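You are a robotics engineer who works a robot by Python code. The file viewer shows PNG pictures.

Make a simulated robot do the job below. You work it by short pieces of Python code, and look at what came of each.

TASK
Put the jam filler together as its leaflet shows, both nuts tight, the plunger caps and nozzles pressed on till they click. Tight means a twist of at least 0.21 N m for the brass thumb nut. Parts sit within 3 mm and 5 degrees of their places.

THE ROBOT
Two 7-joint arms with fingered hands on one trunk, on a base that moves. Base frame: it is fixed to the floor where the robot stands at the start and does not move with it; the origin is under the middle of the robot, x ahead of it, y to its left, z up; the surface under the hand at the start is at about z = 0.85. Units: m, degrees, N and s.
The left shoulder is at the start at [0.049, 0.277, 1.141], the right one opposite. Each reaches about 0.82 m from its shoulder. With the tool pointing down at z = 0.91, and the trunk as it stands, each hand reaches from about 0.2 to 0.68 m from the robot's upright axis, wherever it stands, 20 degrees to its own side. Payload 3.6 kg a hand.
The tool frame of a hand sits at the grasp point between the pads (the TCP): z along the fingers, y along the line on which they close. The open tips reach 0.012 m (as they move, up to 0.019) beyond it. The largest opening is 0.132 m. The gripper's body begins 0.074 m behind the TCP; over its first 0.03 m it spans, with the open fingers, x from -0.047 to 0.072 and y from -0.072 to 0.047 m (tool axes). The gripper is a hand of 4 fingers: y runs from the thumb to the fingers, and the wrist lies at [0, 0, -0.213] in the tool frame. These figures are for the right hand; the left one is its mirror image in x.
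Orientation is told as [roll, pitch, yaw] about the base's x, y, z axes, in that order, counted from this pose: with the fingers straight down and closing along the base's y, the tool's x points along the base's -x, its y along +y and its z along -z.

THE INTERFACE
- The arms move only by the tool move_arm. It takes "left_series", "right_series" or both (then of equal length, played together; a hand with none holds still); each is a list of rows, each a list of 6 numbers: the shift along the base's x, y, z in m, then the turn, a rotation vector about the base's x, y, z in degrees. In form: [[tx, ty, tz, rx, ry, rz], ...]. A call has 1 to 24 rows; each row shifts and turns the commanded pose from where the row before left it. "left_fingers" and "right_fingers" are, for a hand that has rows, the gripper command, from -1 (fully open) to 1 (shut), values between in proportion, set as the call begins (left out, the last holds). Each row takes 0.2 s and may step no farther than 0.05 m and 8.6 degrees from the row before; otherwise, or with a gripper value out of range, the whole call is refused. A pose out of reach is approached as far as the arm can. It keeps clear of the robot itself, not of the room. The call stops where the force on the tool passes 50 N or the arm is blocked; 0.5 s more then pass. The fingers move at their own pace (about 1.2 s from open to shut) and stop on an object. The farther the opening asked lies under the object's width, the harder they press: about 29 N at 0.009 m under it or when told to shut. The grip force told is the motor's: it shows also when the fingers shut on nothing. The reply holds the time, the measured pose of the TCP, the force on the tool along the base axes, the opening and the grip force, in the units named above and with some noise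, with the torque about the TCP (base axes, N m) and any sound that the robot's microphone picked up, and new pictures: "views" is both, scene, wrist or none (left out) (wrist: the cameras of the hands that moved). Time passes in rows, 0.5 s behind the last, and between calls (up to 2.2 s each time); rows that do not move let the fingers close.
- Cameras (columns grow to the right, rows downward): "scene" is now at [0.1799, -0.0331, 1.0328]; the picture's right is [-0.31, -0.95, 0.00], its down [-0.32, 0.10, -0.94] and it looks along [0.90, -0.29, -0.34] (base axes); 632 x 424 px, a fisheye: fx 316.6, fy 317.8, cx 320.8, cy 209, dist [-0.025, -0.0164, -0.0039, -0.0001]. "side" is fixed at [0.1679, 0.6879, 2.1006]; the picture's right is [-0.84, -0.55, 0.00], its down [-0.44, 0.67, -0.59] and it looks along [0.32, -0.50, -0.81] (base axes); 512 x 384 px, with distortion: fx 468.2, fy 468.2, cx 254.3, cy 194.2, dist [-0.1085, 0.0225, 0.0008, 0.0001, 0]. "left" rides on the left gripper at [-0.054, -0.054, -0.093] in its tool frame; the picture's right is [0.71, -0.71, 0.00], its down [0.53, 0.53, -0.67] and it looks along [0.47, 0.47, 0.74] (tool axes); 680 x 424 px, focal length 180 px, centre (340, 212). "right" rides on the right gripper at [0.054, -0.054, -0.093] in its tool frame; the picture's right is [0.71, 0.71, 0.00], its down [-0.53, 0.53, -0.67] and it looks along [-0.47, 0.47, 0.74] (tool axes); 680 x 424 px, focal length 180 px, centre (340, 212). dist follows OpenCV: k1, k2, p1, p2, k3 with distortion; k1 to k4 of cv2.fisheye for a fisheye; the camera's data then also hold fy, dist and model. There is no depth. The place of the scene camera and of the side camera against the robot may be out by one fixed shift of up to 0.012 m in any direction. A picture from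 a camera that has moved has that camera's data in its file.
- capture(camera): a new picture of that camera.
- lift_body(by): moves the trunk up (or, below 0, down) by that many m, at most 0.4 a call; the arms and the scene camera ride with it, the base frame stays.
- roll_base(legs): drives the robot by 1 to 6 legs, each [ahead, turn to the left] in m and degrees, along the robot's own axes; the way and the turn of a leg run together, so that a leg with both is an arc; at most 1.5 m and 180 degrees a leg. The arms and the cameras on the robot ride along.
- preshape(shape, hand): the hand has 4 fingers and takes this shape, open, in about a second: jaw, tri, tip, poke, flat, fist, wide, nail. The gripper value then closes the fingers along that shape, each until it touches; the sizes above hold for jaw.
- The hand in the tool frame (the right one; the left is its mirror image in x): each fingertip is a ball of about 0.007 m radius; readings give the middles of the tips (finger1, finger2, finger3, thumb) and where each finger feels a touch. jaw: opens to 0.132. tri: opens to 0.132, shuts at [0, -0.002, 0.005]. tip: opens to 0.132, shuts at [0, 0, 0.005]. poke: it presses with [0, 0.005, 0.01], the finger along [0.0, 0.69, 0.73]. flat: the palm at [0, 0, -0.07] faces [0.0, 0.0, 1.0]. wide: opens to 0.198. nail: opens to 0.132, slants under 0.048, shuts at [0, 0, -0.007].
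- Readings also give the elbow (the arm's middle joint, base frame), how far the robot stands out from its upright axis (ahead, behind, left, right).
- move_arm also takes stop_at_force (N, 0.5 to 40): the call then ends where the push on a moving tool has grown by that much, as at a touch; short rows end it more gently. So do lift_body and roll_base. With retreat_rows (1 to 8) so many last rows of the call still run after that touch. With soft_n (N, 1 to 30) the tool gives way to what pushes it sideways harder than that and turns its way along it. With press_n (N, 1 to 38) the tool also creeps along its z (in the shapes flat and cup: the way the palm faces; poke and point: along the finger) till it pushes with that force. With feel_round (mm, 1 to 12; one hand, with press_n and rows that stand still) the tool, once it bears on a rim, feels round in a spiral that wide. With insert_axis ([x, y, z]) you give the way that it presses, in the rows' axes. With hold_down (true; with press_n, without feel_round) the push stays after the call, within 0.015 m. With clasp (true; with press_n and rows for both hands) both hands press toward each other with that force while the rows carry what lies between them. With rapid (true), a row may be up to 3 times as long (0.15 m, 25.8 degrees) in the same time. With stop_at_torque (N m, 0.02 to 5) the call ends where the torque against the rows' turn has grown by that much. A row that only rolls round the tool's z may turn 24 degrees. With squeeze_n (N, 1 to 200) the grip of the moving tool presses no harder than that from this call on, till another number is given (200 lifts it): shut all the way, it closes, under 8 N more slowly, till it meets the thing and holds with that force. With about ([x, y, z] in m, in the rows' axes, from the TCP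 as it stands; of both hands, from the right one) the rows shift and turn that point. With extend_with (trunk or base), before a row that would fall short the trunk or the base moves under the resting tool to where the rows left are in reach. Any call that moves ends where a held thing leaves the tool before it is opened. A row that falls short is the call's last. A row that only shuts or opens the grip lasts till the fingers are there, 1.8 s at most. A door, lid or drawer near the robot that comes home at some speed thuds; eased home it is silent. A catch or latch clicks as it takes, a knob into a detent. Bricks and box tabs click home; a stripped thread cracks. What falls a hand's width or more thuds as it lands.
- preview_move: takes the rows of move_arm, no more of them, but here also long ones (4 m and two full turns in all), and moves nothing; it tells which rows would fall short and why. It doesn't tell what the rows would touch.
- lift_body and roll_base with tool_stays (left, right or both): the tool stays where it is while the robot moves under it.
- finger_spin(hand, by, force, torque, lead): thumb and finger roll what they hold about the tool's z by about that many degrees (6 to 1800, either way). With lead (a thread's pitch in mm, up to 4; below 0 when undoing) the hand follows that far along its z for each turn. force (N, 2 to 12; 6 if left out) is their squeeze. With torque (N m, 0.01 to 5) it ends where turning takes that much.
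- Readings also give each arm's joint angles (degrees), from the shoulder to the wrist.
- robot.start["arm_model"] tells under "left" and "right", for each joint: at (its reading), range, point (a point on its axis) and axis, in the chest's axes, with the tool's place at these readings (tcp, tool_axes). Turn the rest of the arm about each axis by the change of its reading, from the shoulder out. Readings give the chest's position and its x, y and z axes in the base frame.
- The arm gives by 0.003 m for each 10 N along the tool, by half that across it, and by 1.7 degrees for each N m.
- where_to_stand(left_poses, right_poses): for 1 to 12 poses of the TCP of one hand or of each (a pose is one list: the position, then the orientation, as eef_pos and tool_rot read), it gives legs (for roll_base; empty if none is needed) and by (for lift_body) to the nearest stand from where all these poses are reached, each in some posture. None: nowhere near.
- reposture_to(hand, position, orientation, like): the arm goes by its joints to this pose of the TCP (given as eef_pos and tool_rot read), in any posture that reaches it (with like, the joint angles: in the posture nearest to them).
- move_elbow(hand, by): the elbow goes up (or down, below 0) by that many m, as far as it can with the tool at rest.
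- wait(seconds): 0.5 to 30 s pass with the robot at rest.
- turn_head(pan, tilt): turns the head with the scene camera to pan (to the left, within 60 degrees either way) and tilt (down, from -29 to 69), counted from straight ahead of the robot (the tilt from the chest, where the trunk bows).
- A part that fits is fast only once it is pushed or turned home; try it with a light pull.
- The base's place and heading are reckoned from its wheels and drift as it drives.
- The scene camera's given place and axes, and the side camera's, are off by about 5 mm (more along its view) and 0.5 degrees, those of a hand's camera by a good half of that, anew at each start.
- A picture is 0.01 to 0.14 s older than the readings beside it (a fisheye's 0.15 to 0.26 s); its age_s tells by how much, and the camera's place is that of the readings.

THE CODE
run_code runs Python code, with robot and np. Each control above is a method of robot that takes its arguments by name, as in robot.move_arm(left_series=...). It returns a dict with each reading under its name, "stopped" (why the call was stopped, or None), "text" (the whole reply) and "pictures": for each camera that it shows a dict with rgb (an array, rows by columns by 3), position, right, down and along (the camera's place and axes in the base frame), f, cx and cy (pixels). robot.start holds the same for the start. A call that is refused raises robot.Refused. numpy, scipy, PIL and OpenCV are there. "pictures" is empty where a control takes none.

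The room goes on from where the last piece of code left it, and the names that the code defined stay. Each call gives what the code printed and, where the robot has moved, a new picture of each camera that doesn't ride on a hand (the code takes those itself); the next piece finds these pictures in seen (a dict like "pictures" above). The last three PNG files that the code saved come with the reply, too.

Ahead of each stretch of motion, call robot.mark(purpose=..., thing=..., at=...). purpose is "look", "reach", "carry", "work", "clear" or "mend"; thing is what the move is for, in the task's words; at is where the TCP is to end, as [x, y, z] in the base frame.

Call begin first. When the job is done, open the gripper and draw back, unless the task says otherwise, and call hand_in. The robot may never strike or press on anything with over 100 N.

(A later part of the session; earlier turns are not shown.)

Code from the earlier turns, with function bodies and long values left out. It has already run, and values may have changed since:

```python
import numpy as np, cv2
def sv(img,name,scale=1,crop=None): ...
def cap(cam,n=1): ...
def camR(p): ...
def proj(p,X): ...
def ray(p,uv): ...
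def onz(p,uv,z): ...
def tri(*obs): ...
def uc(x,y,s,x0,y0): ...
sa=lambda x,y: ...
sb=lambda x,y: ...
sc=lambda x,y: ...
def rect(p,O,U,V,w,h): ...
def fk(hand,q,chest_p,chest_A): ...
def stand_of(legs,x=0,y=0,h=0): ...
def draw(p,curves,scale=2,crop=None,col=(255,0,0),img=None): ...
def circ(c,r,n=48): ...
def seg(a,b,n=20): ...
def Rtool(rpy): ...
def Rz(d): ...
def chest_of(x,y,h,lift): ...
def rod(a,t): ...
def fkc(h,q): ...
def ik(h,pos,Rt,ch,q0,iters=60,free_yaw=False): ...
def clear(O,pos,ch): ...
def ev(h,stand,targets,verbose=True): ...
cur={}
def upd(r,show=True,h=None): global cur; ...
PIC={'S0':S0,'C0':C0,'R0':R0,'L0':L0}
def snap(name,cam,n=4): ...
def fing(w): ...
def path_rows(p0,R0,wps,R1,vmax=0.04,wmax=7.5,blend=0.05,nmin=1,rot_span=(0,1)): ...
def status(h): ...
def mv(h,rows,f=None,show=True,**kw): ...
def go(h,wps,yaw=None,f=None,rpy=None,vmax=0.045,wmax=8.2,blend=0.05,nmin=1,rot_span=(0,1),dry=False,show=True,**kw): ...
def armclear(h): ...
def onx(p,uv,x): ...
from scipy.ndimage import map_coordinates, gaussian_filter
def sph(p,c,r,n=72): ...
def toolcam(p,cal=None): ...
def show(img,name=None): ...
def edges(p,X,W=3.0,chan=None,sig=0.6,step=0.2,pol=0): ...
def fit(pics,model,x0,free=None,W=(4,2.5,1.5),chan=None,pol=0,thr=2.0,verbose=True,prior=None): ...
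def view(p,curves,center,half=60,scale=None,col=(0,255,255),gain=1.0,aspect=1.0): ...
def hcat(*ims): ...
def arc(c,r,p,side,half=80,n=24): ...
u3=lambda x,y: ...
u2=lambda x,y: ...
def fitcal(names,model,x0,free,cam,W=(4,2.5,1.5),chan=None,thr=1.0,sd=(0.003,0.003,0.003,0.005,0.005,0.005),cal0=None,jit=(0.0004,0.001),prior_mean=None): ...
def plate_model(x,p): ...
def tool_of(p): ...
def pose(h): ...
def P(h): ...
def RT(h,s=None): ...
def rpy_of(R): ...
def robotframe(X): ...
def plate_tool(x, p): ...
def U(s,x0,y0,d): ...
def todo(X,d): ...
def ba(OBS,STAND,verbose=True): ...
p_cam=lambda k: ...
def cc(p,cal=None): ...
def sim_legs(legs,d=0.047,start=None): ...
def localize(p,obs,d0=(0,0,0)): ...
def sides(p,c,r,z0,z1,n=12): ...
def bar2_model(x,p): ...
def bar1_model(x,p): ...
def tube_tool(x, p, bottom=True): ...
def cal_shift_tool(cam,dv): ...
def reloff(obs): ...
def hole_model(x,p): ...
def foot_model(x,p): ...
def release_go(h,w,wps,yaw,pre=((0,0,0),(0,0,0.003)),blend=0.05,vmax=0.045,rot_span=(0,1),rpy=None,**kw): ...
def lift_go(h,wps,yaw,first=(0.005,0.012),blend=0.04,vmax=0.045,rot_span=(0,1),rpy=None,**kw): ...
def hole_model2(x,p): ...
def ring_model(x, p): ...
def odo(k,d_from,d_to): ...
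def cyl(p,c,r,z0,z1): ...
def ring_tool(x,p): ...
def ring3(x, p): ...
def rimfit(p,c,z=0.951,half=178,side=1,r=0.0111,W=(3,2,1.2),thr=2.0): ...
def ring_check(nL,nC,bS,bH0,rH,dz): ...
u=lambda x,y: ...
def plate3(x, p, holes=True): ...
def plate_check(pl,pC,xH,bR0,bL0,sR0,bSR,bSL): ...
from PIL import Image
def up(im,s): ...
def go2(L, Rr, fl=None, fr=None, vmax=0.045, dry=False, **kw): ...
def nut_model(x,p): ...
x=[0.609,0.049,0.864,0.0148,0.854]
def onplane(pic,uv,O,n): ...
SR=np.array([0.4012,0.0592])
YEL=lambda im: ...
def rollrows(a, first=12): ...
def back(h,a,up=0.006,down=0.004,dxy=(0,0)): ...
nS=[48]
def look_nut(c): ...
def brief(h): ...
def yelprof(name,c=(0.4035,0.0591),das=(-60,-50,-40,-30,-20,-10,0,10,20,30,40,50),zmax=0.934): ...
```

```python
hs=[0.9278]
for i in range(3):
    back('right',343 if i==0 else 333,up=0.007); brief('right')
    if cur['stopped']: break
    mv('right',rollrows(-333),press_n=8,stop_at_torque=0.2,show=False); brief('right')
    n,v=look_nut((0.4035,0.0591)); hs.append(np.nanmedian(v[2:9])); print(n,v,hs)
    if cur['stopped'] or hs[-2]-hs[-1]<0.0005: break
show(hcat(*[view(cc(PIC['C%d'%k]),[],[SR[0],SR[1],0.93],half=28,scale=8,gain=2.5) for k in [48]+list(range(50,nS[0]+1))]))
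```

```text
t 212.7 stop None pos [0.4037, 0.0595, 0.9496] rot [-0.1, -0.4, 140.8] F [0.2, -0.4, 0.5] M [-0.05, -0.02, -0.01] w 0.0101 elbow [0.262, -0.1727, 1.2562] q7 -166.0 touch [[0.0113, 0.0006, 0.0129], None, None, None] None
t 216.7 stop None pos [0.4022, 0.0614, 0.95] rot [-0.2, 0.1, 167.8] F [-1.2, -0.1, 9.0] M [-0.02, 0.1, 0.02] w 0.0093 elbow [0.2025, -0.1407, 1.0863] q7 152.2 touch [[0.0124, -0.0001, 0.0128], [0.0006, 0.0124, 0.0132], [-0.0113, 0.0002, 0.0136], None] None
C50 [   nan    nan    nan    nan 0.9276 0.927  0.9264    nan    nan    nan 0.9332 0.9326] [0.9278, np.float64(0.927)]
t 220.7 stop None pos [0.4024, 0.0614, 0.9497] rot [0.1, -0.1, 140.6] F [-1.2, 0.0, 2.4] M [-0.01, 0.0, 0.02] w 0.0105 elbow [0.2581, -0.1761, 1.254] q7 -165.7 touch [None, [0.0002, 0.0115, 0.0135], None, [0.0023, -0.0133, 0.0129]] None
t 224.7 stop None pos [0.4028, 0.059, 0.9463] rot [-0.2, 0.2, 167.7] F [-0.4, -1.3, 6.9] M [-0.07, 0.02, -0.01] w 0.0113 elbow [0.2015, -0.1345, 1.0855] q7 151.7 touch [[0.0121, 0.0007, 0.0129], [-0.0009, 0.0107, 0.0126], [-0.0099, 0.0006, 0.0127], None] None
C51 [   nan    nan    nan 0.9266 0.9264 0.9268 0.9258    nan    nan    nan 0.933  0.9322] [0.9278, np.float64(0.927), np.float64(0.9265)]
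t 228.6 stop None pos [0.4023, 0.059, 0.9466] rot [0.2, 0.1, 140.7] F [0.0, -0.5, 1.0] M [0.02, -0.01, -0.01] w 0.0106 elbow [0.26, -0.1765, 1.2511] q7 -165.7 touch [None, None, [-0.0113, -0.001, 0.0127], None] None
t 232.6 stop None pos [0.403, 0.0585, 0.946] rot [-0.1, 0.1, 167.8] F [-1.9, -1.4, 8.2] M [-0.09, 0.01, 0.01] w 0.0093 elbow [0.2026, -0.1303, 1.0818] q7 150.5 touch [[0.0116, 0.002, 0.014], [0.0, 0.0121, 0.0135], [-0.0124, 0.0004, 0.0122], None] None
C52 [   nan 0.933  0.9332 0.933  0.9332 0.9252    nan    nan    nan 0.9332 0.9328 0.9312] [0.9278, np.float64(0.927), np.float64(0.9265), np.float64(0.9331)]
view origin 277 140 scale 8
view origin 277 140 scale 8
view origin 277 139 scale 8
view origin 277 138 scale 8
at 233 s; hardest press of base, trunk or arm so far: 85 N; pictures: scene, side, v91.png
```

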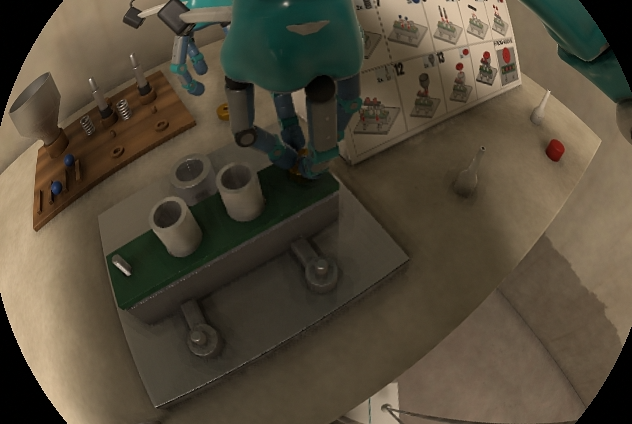

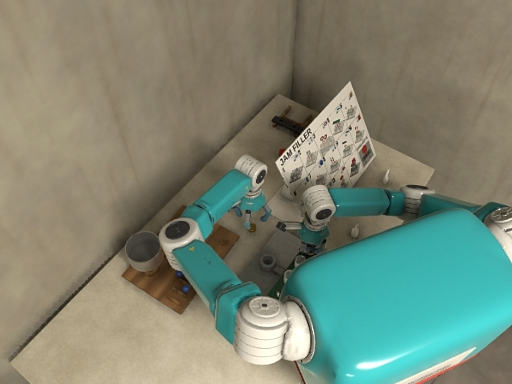

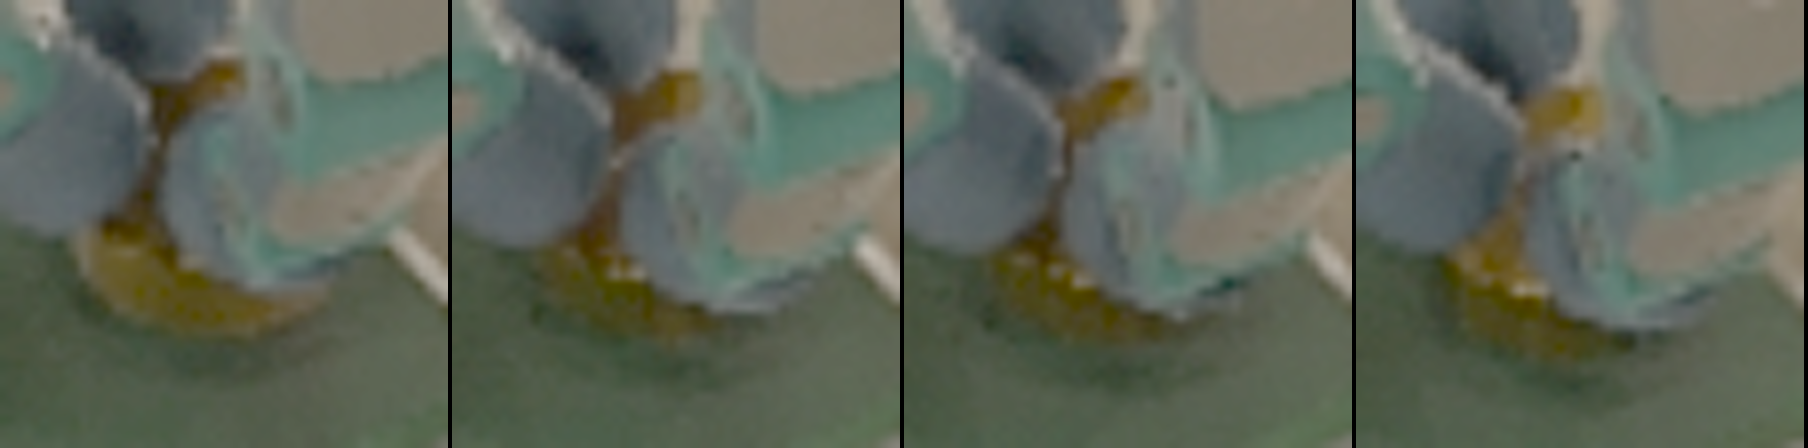

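```python
def zavg(h): return (cur[h+'_eef_pos'][2]+P(h)[2])/2
zs_=[zavg('right')]
for i in range(2):
    back('right',333,up=0.007); brief('right')
    if cur['stopped']: break
    mv('right',rollrows(-333),press_n=9,stop_at_torque=0.08,show=False); brief('right')
    n,v=look_nut((0.4035,0.0591)); zs_.append(zavg('right')); print(n,v,zs_)
    if cur['stopped'] or abs(cur['right_moment'][2])>0.06: break
pR=snap('R26','right'); T=toolcam(pR)
show(hcat(view(T,[circ([0,0,0.013],0.014)],[0,0,0.005],half=55,scale=6,gain=2.0),*[view(cc(PIC['C%d'%k]),[],[SR[0],SR[1],0.93],half=40,scale=7,gain=2.5) for k in [52,nS[0]]]))
```

```text
t 236.7 stop None pos [0.4016, 0.0602, 0.9471] rot [-0.2, -0.4, 140.7] F [-0.7, 0.7, 1.0] M [-0.03, -0.04, 0.01] w 0.0088 elbow [0.2608, -0.1728, 1.2564] q7 -165.9 touch [[0.0104, -0.0002, 0.013], [0.0027, 0.0103, 0.0131], None, None] None
t 240.7 stop None pos [0.404, 0.0606, 0.9457] rot [-0.1, 0.3, 167.8] F [1.6, -2.9, 8.6] M [-0.1, 0.01, 0.08] w 0.0105 elbow [0.2005, -0.1319, 1.0783] q7 150.3 touch [[0.011, 0.001, 0.0128], [-0.0019, 0.0106, 0.0124], [-0.0103, 0.0005, 0.0122], None] None
C53 [   nan 0.9328 0.924  0.924  0.9328 0.924  0.9238 0.9242 0.9244 0.933  0.932  0.9304] [np.float64(0.9459891861946017), np.float64(0.9455969671484499)]
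view origin 279 141 scale 6
view origin 265 126 scale 7
view origin 265 128 scale 7
at 241 s; hardest press of base, trunk or arm so far: 85 N; pictures: scene, side, v92.png
```

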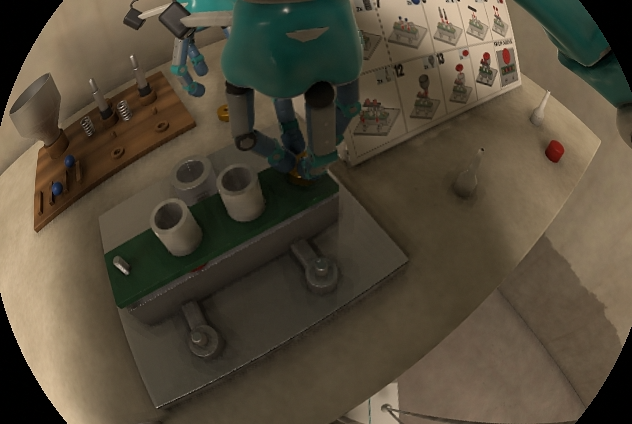

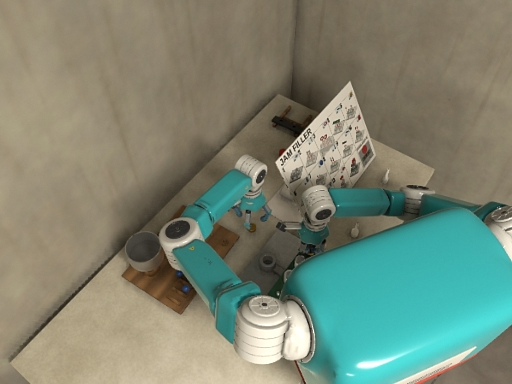

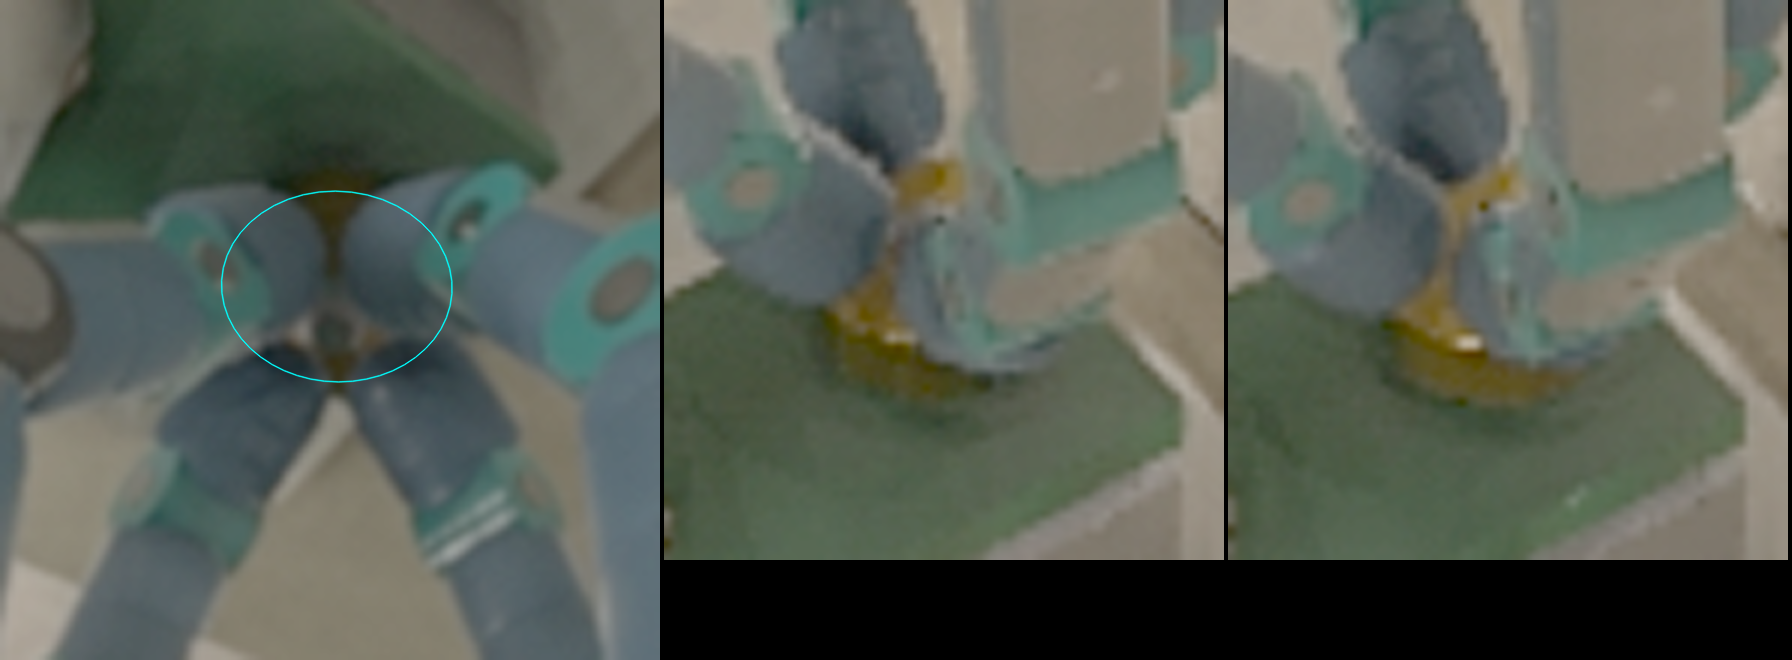

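```python
def crop(n,x0,y0,w,h,s,g=2.0):
    im=np.clip(PIC[n]['rgb'][y0:y0+h,x0:x0+w].astype(float)*g,0,255); return up(im,s)
show(np.vstack([crop(n,90,140,270,190,4.5) for n in ['C40','C53']]))
show(np.vstack([crop(n,90,140,270,190,4.5) for n in ['C51','C52']]))
```

```text
at 241 s; hardest press of base, trunk or arm so far: 85 N; pictures: v93.png, v94.png
```

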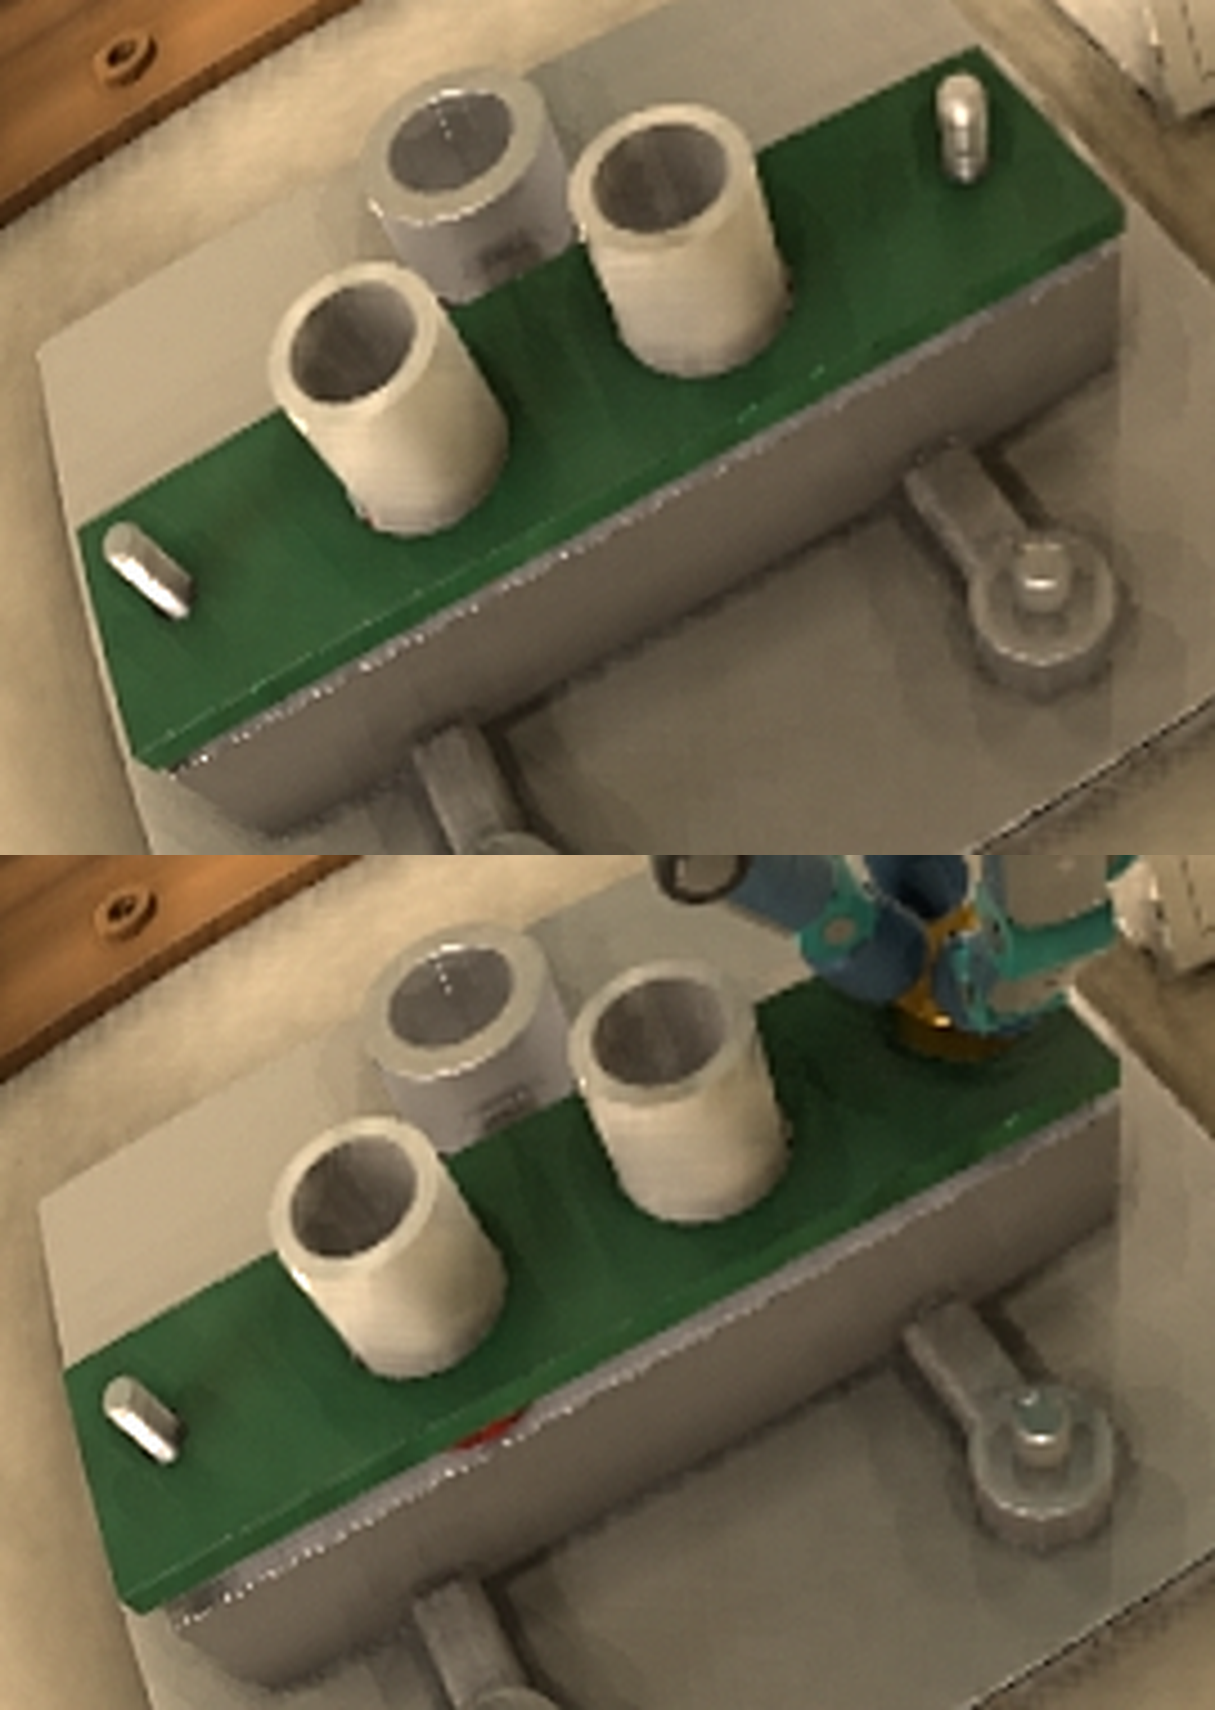

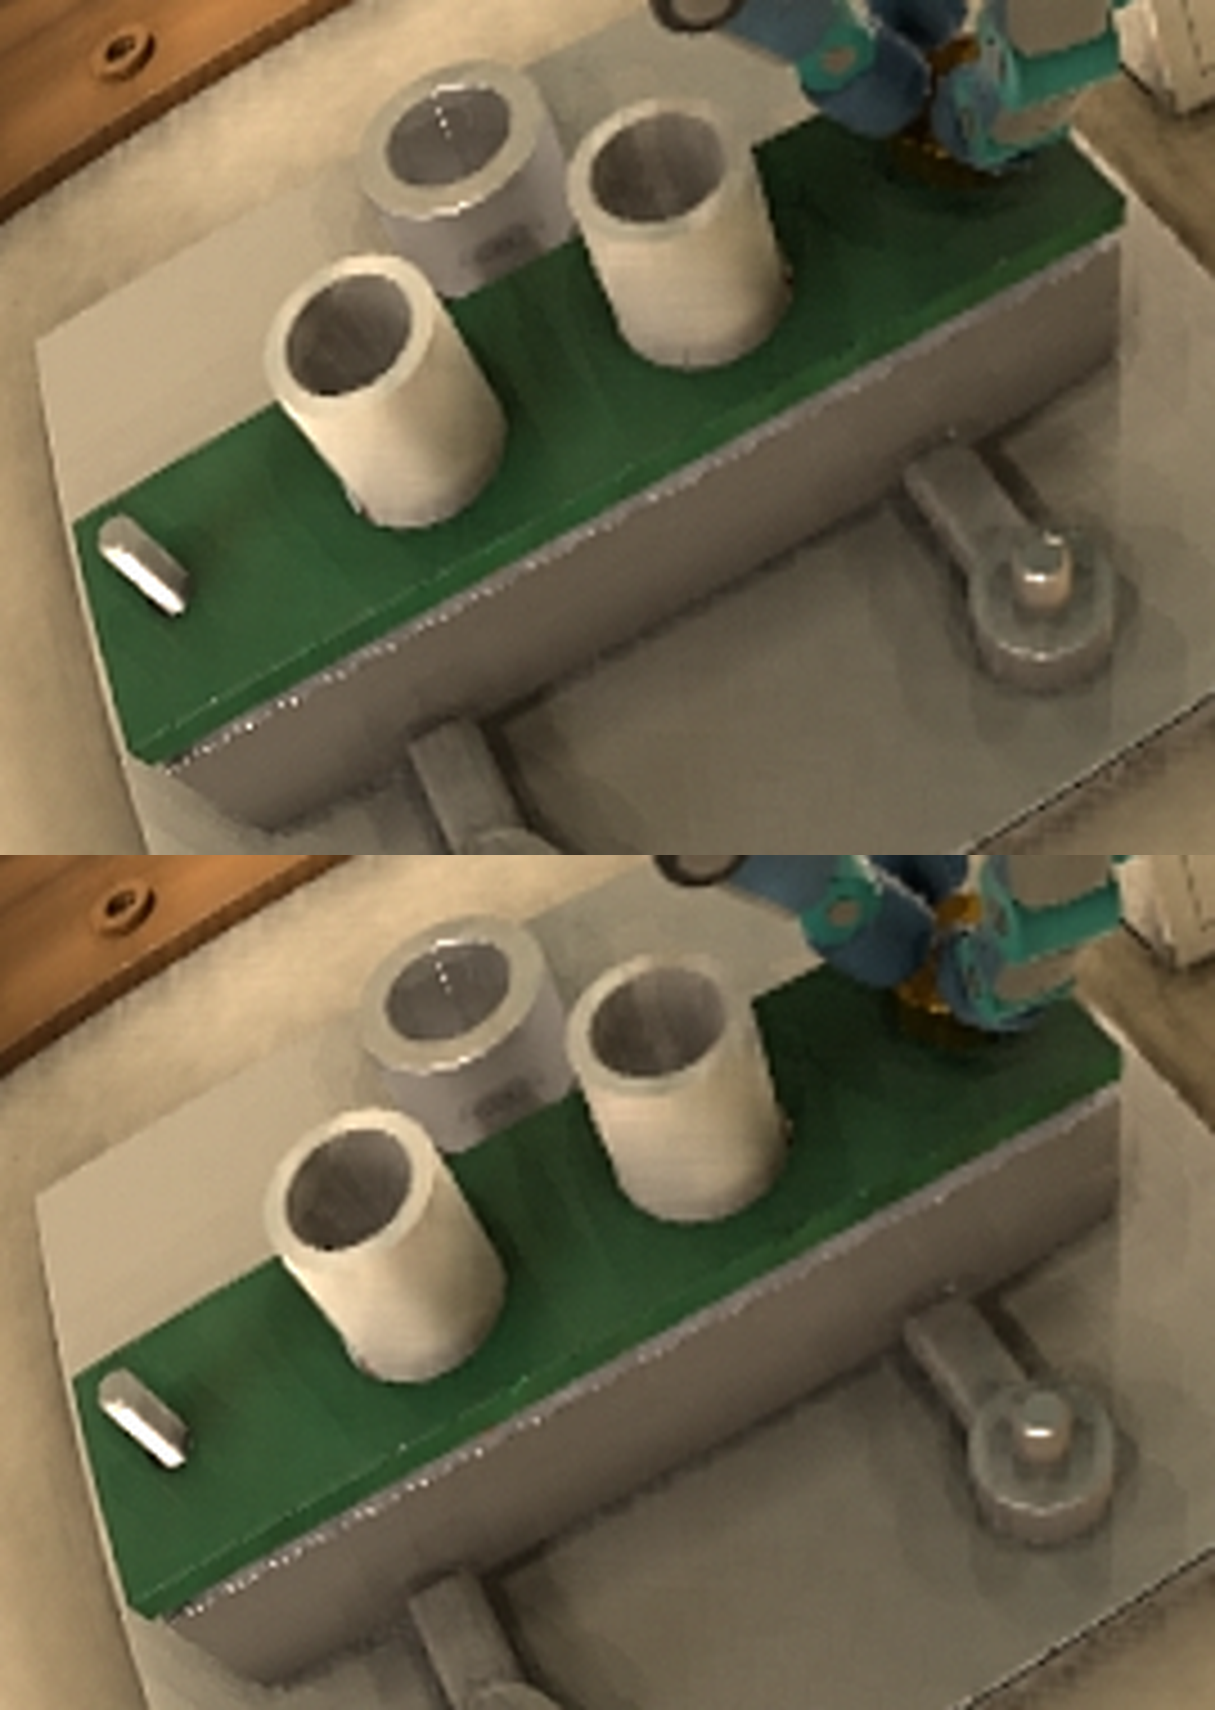

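```python
Ms=[]
for i in range(4):
    r=robot.wait(seconds=0.5); upd(r,False); Ms.append(r['right_moment']); print(r['right_moment'],r.get('right_mean force'),r['right_eef_pos'],r['right_fingertips'])
print(np.mean(Ms,0))
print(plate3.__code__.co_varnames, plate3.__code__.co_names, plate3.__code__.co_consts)
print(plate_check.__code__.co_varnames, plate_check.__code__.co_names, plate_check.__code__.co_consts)
```

```text
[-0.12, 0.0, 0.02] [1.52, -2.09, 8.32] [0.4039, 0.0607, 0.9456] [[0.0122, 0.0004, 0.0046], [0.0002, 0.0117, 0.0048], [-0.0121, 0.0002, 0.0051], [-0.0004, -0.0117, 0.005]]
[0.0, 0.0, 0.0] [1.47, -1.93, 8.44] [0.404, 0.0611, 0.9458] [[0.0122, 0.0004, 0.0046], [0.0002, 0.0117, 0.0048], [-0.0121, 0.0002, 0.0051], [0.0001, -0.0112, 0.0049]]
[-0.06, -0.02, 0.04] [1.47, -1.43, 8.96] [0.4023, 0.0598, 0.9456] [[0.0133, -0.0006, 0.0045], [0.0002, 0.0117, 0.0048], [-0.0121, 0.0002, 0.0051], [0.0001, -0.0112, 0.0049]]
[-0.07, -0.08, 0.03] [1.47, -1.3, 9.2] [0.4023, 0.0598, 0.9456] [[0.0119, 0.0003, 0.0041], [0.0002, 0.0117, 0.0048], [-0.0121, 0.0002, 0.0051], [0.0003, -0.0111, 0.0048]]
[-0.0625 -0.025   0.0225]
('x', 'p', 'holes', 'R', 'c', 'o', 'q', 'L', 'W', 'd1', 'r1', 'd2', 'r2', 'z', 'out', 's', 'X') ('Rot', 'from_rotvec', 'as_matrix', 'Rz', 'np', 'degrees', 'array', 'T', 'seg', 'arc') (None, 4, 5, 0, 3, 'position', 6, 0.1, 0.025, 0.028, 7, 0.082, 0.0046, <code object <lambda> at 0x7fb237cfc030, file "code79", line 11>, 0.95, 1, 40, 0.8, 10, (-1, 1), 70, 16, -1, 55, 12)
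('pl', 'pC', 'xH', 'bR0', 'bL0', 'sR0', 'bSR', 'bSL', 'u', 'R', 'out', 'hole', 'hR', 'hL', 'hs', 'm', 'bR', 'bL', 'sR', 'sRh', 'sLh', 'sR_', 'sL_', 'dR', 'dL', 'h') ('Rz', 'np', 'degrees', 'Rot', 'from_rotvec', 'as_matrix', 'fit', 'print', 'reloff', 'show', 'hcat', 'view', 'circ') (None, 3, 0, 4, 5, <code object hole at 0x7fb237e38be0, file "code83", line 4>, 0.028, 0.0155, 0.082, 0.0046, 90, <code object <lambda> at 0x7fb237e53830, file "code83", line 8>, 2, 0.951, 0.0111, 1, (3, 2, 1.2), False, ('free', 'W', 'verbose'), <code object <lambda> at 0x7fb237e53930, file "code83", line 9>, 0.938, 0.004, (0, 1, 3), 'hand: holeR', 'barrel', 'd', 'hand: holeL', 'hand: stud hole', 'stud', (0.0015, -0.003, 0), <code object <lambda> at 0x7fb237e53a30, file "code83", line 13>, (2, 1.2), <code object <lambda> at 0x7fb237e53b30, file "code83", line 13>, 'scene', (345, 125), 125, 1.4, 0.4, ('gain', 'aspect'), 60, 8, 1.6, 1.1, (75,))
at 243 s; hardest press of base, trunk or arm so far: 85 N; pictures: scene, side
```

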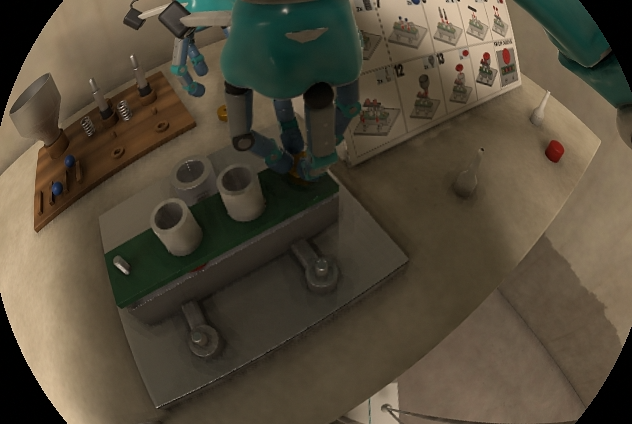

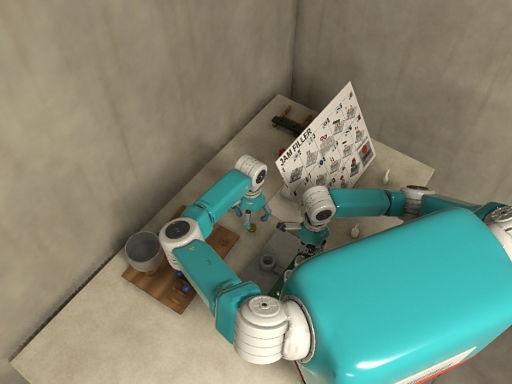

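```python
def plate_edges(x,p):
    # x: cx,cy,ztop,heading(rad),tilt(rad, left end up)
    u=np.array([np.cos(x[3]),np.sin(x[3]),0]); v=np.array([-u[1],u[0],0]); u=u*np.cos(x[4])+np.array([0,0,np.sin(x[4])])
    c=np.array(x[:3]); L,W,t=0.1,0.025,0.006; dz=np.array([0,0,-t])
    return [seg(c+W*v+dz-0.09*u,c+W*v+dz+0.095*u,40), seg(c+L*u-0.9*W*v,c+L*u+0.9*W*v,16), seg(c-W*v+0.06*u,c-W*v+0.095*u,12)]
GR=lambda im: im[...,1].astype(float)*2/(im[...,0].astype(float)+im[...,2]+12)*100
def platefit(n,x0,free):
    return fit([cc(PIC[n])],plate_edges,x0,free=free,W=(5,3,1.5),chan=GR,thr=1.0,verbose=False)
x0=[0.4085,0.141,0.9177,np.radians(86.9),0]
xf=platefit('C40',x0,[0,1,3]); print(xf, np.degrees(xf[3]))
snap('C54','scene')
for n in ['C40','C48','C51','C52','C53','C54']:
    x=platefit(n,xf,[2,4]); print(n,'z',round(x[2],4),'tilt',round(np.degrees(x[4]),2),'left end',round(x[2]+0.082*x[4],4),'right',round(x[2]-0.082*x[4],4))
show(view(cc(PIC['C54']),plate_edges(x,None),[0.40,0.15,0.91],half=140,scale=5,gain=2,aspect=0.7))
```

```text
Traceback (most recent call last):
  File "code117", line 11, in <module>
    xf=platefit('C40',x0,[0,1,3]); print(xf, np.degrees(xf[3]))
  File "code117", line 9, in platefit
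    return fit([cc(PIC[n])],plate_edges,x0,free=free,W=(5,3,1.5),chan=GR,thr=1.0,verbose=False)
  File "code16", line 21, in fit
    E=[[edges(p,X,w,chan,pol=pol) for X in model(x,p)] for p in pics]
        ~~~~~^^^^^^^^^^^^^^^^^^^^
  File "code16", line 9, in edges
    im=p['rgb'].astype(np.float32); im=(im@np.asarray(chan,np.float32))[...,None] if chan is not None else im
                                           ~~~~~~~~~~^^^^^^^^^^^^^^^^^
TypeError: float() argument must be a string or a real number, not 'function'
at 243 s; hardest press of base, trunk or arm so far: 85 N; pictures: none, as the robot has not moved
```

```python
def platefit(n,x0,free):
    return fit([cc(PIC[n])],plate_edges,x0,free=free,W=(5,3,1.5),chan=[-1.6,1.6,-0.3],thr=1.0,verbose=False)
x0=[0.4085,0.141,0.9177,np.radians(86.9),0]
xf=platefit('C40',x0,[0,1,3]); print(xf, np.degrees(xf[3]))
snap('C54','scene')
for n in ['C40','C48','C51','C52','C53','C54']:
    x=platefit(n,xf,[2,4]); x=platefit(n,x,[2,4]); print(n,'z',round(x[2],4),'tilt',round(np.degrees(x[4]),2),'left end',round(x[2]+0.082*x[4],4),'right',round(x[2]-0.082*x[4],4))
show(np.vstack([view(cc(PIC['C40']),plate_edges(xf,None),[0.40,0.15,0.91],half=140,scale=4,gain=2,aspect=0.7),view(cc(PIC['C54']),plate_edges(x,None),[0.40,0.15,0.91],half=140,scale=4,gain=2,aspect=0.7)]))
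```

```text
[0.4089 0.1403 0.9177 1.5158 0.    ] 86.84754182694684
C40 z 0.9177 tilt 0.01 left end 0.9178 right 0.9177
C48 z 0.9177 tilt 0.08 left end 0.9178 right 0.9176
C51 z 0.9178 tilt -0.04 left end 0.9178 right 0.9179
C52 z 0.9182 tilt -0.1 left end 0.9181 right 0.9184
C53 z 0.9205 tilt 1.29 left end 0.9224 right 0.9187
C54 z 0.9206 tilt 1.32 left end 0.9225 right 0.9187
view origin 113 103 scale 4
view origin 114 102 scale 4
at 243 s; hardest press of base, trunk or arm so far: 85 N; pictures: none, as the robot has not moved
```

```python
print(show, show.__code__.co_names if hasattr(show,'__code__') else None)
a=view(cc(PIC['C40']),plate_edges(xf,None),[0.40,0.15,0.91],half=140,scale=4,gain=2,aspect=0.7); b=view(cc(PIC['C54']),plate_edges(x,None),[0.40,0.15,0.91],half=140,scale=4,gain=2,aspect=0.7)
print(type(a))
Image.fromarray(np.vstack([np.array(a),np.array(b)])).save('pl1.png')
```

```text
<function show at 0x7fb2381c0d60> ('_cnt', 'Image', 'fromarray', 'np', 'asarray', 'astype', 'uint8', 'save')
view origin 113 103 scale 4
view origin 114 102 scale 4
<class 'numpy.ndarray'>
at 243 s; hardest press of base, trunk or arm so far: 85 N; pictures: none, as the robot has not moved
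```

```python
import os,glob
print(os.getcwd(), a.shape,b.shape, sorted(glob.glob('*.png'),key=os.path.getmtime)[-4:], os.path.getsize('pl1.png'))
show(b)
```

```text
/workdir/runs/start0 (1120, 784, 3) (1120, 784, 3) ['v93.png', 'v94.png', 'v95.png', 'pl1.png'] 1107027
at 243 s; hardest press of base, trunk or arm so far: 85 N; pictures: v96.png
```

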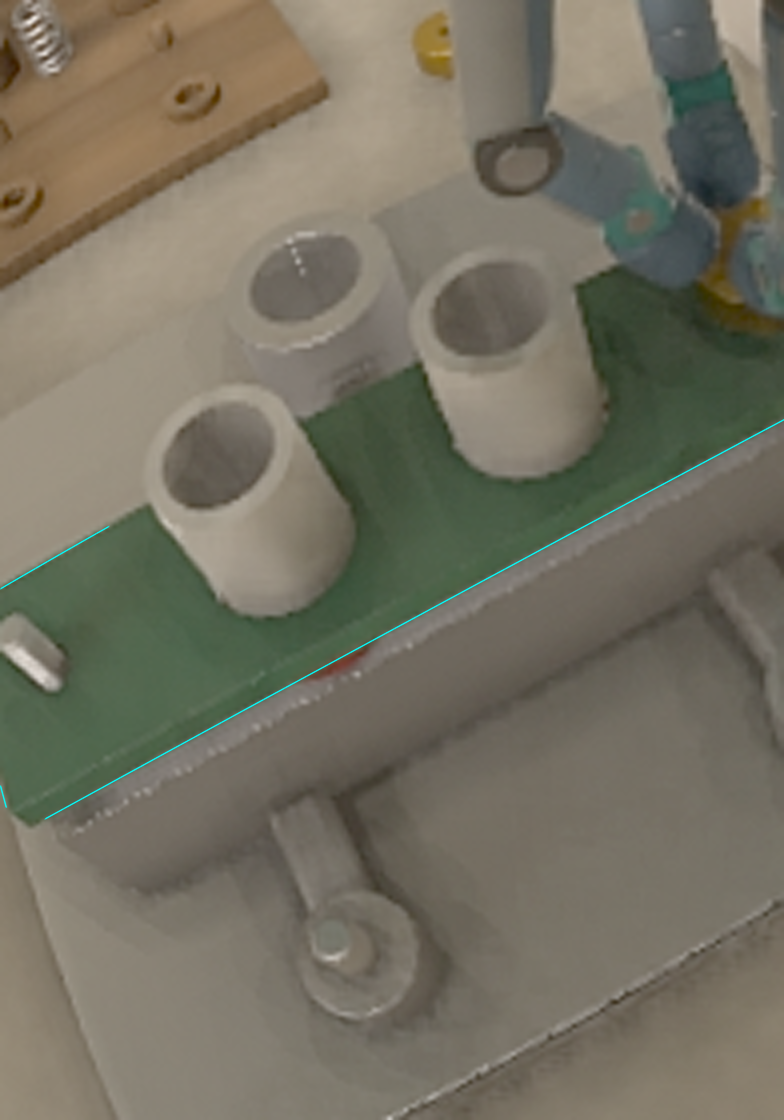

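```python
def tiltnow():
    nS[0]+=1; n='C%d'%nS[0]; snap(n,'scene')
    x=platefit(n,xf,[2,4]); x=platefit(n,x,[2,4]); x=platefit(n,x,[2,4])
    print(n,'z',round(x[2],4),'tilt',round(np.degrees(x[4]),2),'left end',round(x[2]+0.082*x[4],4),'right',round(x[2]-0.082*x[4],4)); return n,x
nS[0]=54
robot.mark(purpose='mend',thing='ease the right brass thumb nut back till the plate lies flat',at=list(P('right')))
mv('right',rollrows(130),press_n=8,show=False); brief('right'); n,x=tiltnow()
show(np.vstack([crop(k,90,140,270,190,4) for k in ['C54',n]]))
```

```text
t 244.8 stop None pos [0.402, 0.0597, 0.9458] rot [0.1, 0.0, -62.3] F [-0.3, 0.8, 8.0] M [0.01, -0.03, 0.0] w 0.0109 elbow [0.2315, -0.173, 1.1597] q7 31.5 touch [[0.0104, -0.0004, 0.0131], [-0.0006, 0.0114, 0.0133], [-0.0103, -0.0001, 0.0138], [0.0001, -0.0134, 0.0128]] None
C55 z 0.9204 tilt 2.08 left end 0.9234 right 0.9174
at 245 s; hardest press of base, trunk or arm so far: 85 N; pictures: scene, side, v97.png
```

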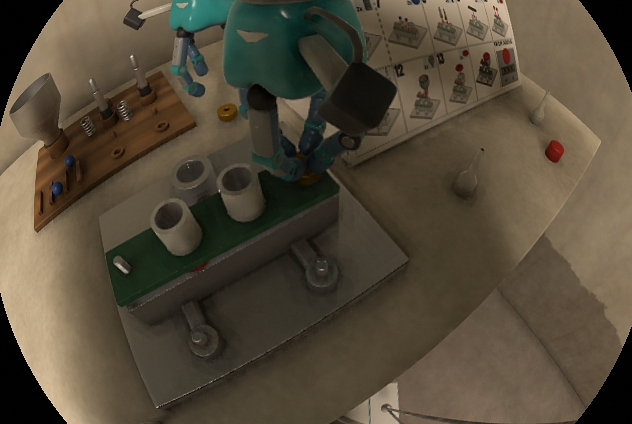

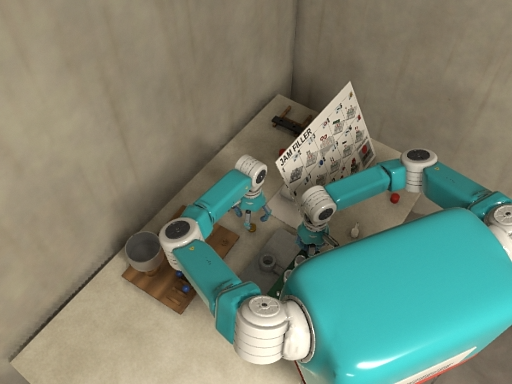

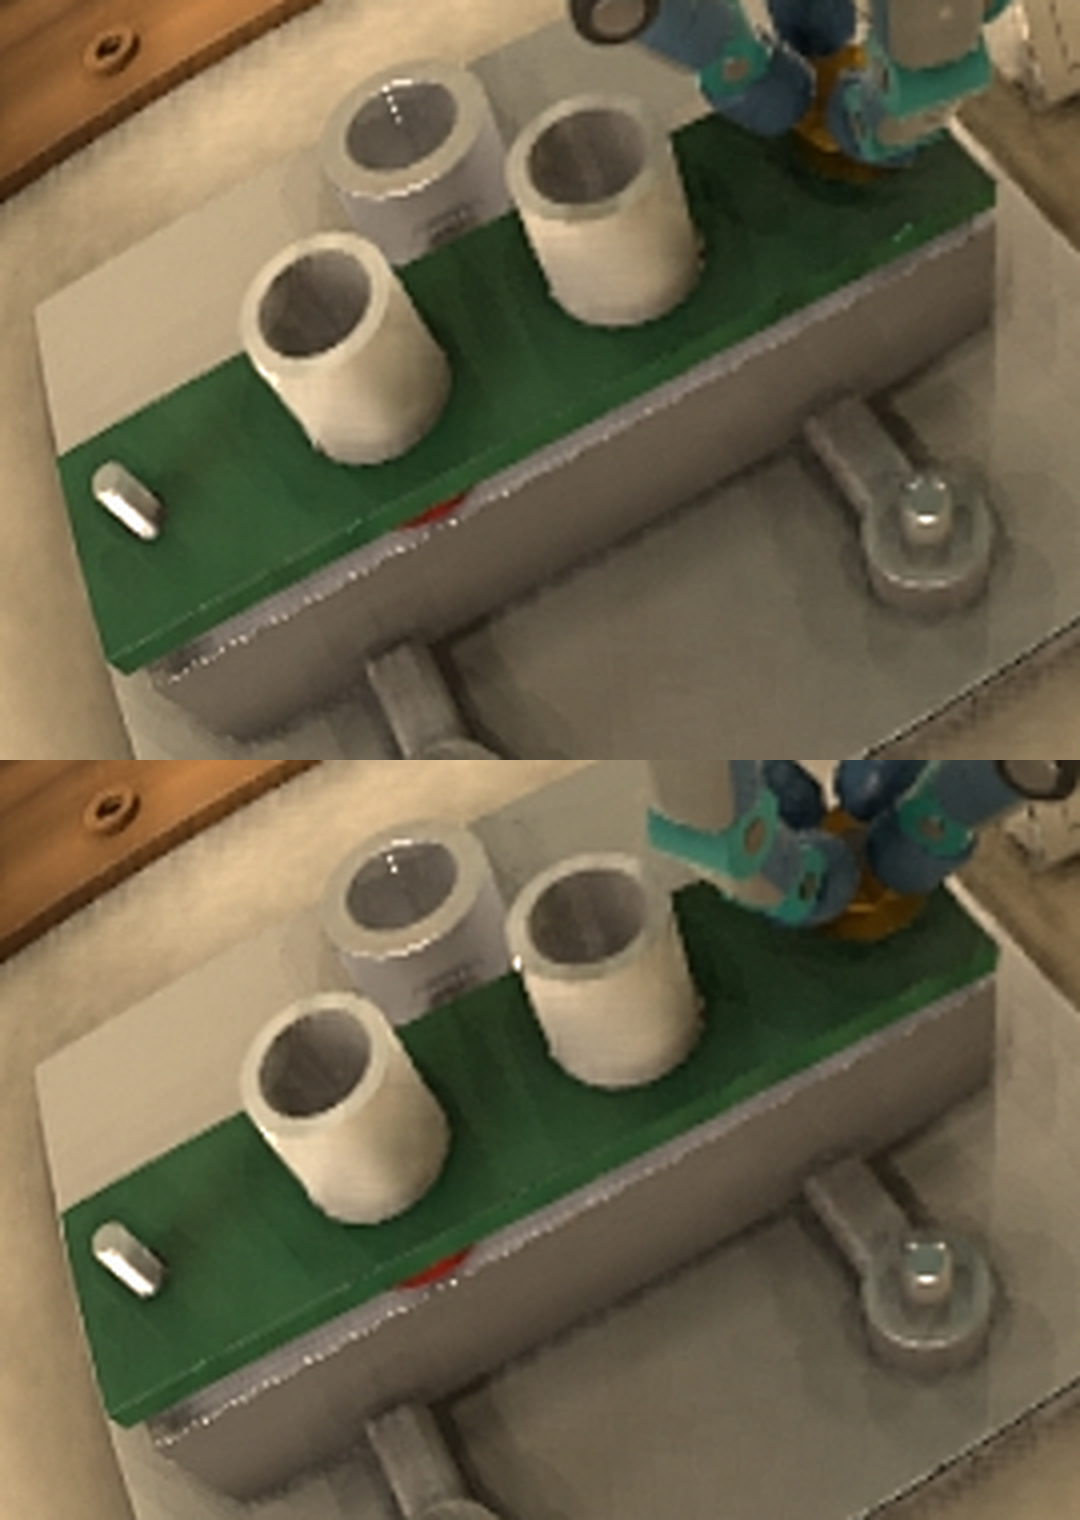

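```python
mv('right',[[0,0,0.004,0,0,0],[0,0,0.004,0,0,0]],show=False); brief('right'); n,x=tiltnow()
pR=snap('R27','right')
show(np.vstack([crop(k,90,140,270,190,4) for k in ['C55',n]]))
show(up(np.clip(pR['rgb'][60:300,150:560].astype(float)*1.8,0,255),4))
```

```text
t 245.7 stop None pos [0.4035, 0.06, 0.9513] rot [-0.1, -0.1, -62.2] F [-0.4, 0.6, -0.1] M [0.02, -0.05, 0.0] w 0.0092 elbow [0.2331, -0.1736, 1.164] q7 31.7 touch None None
C56 z 0.9207 tilt 2.03 left end 0.9236 right 0.9178
at 246 s; hardest press of base, trunk or arm so far: 85 N; pictures: scene, side, v98.png, v99.png
```

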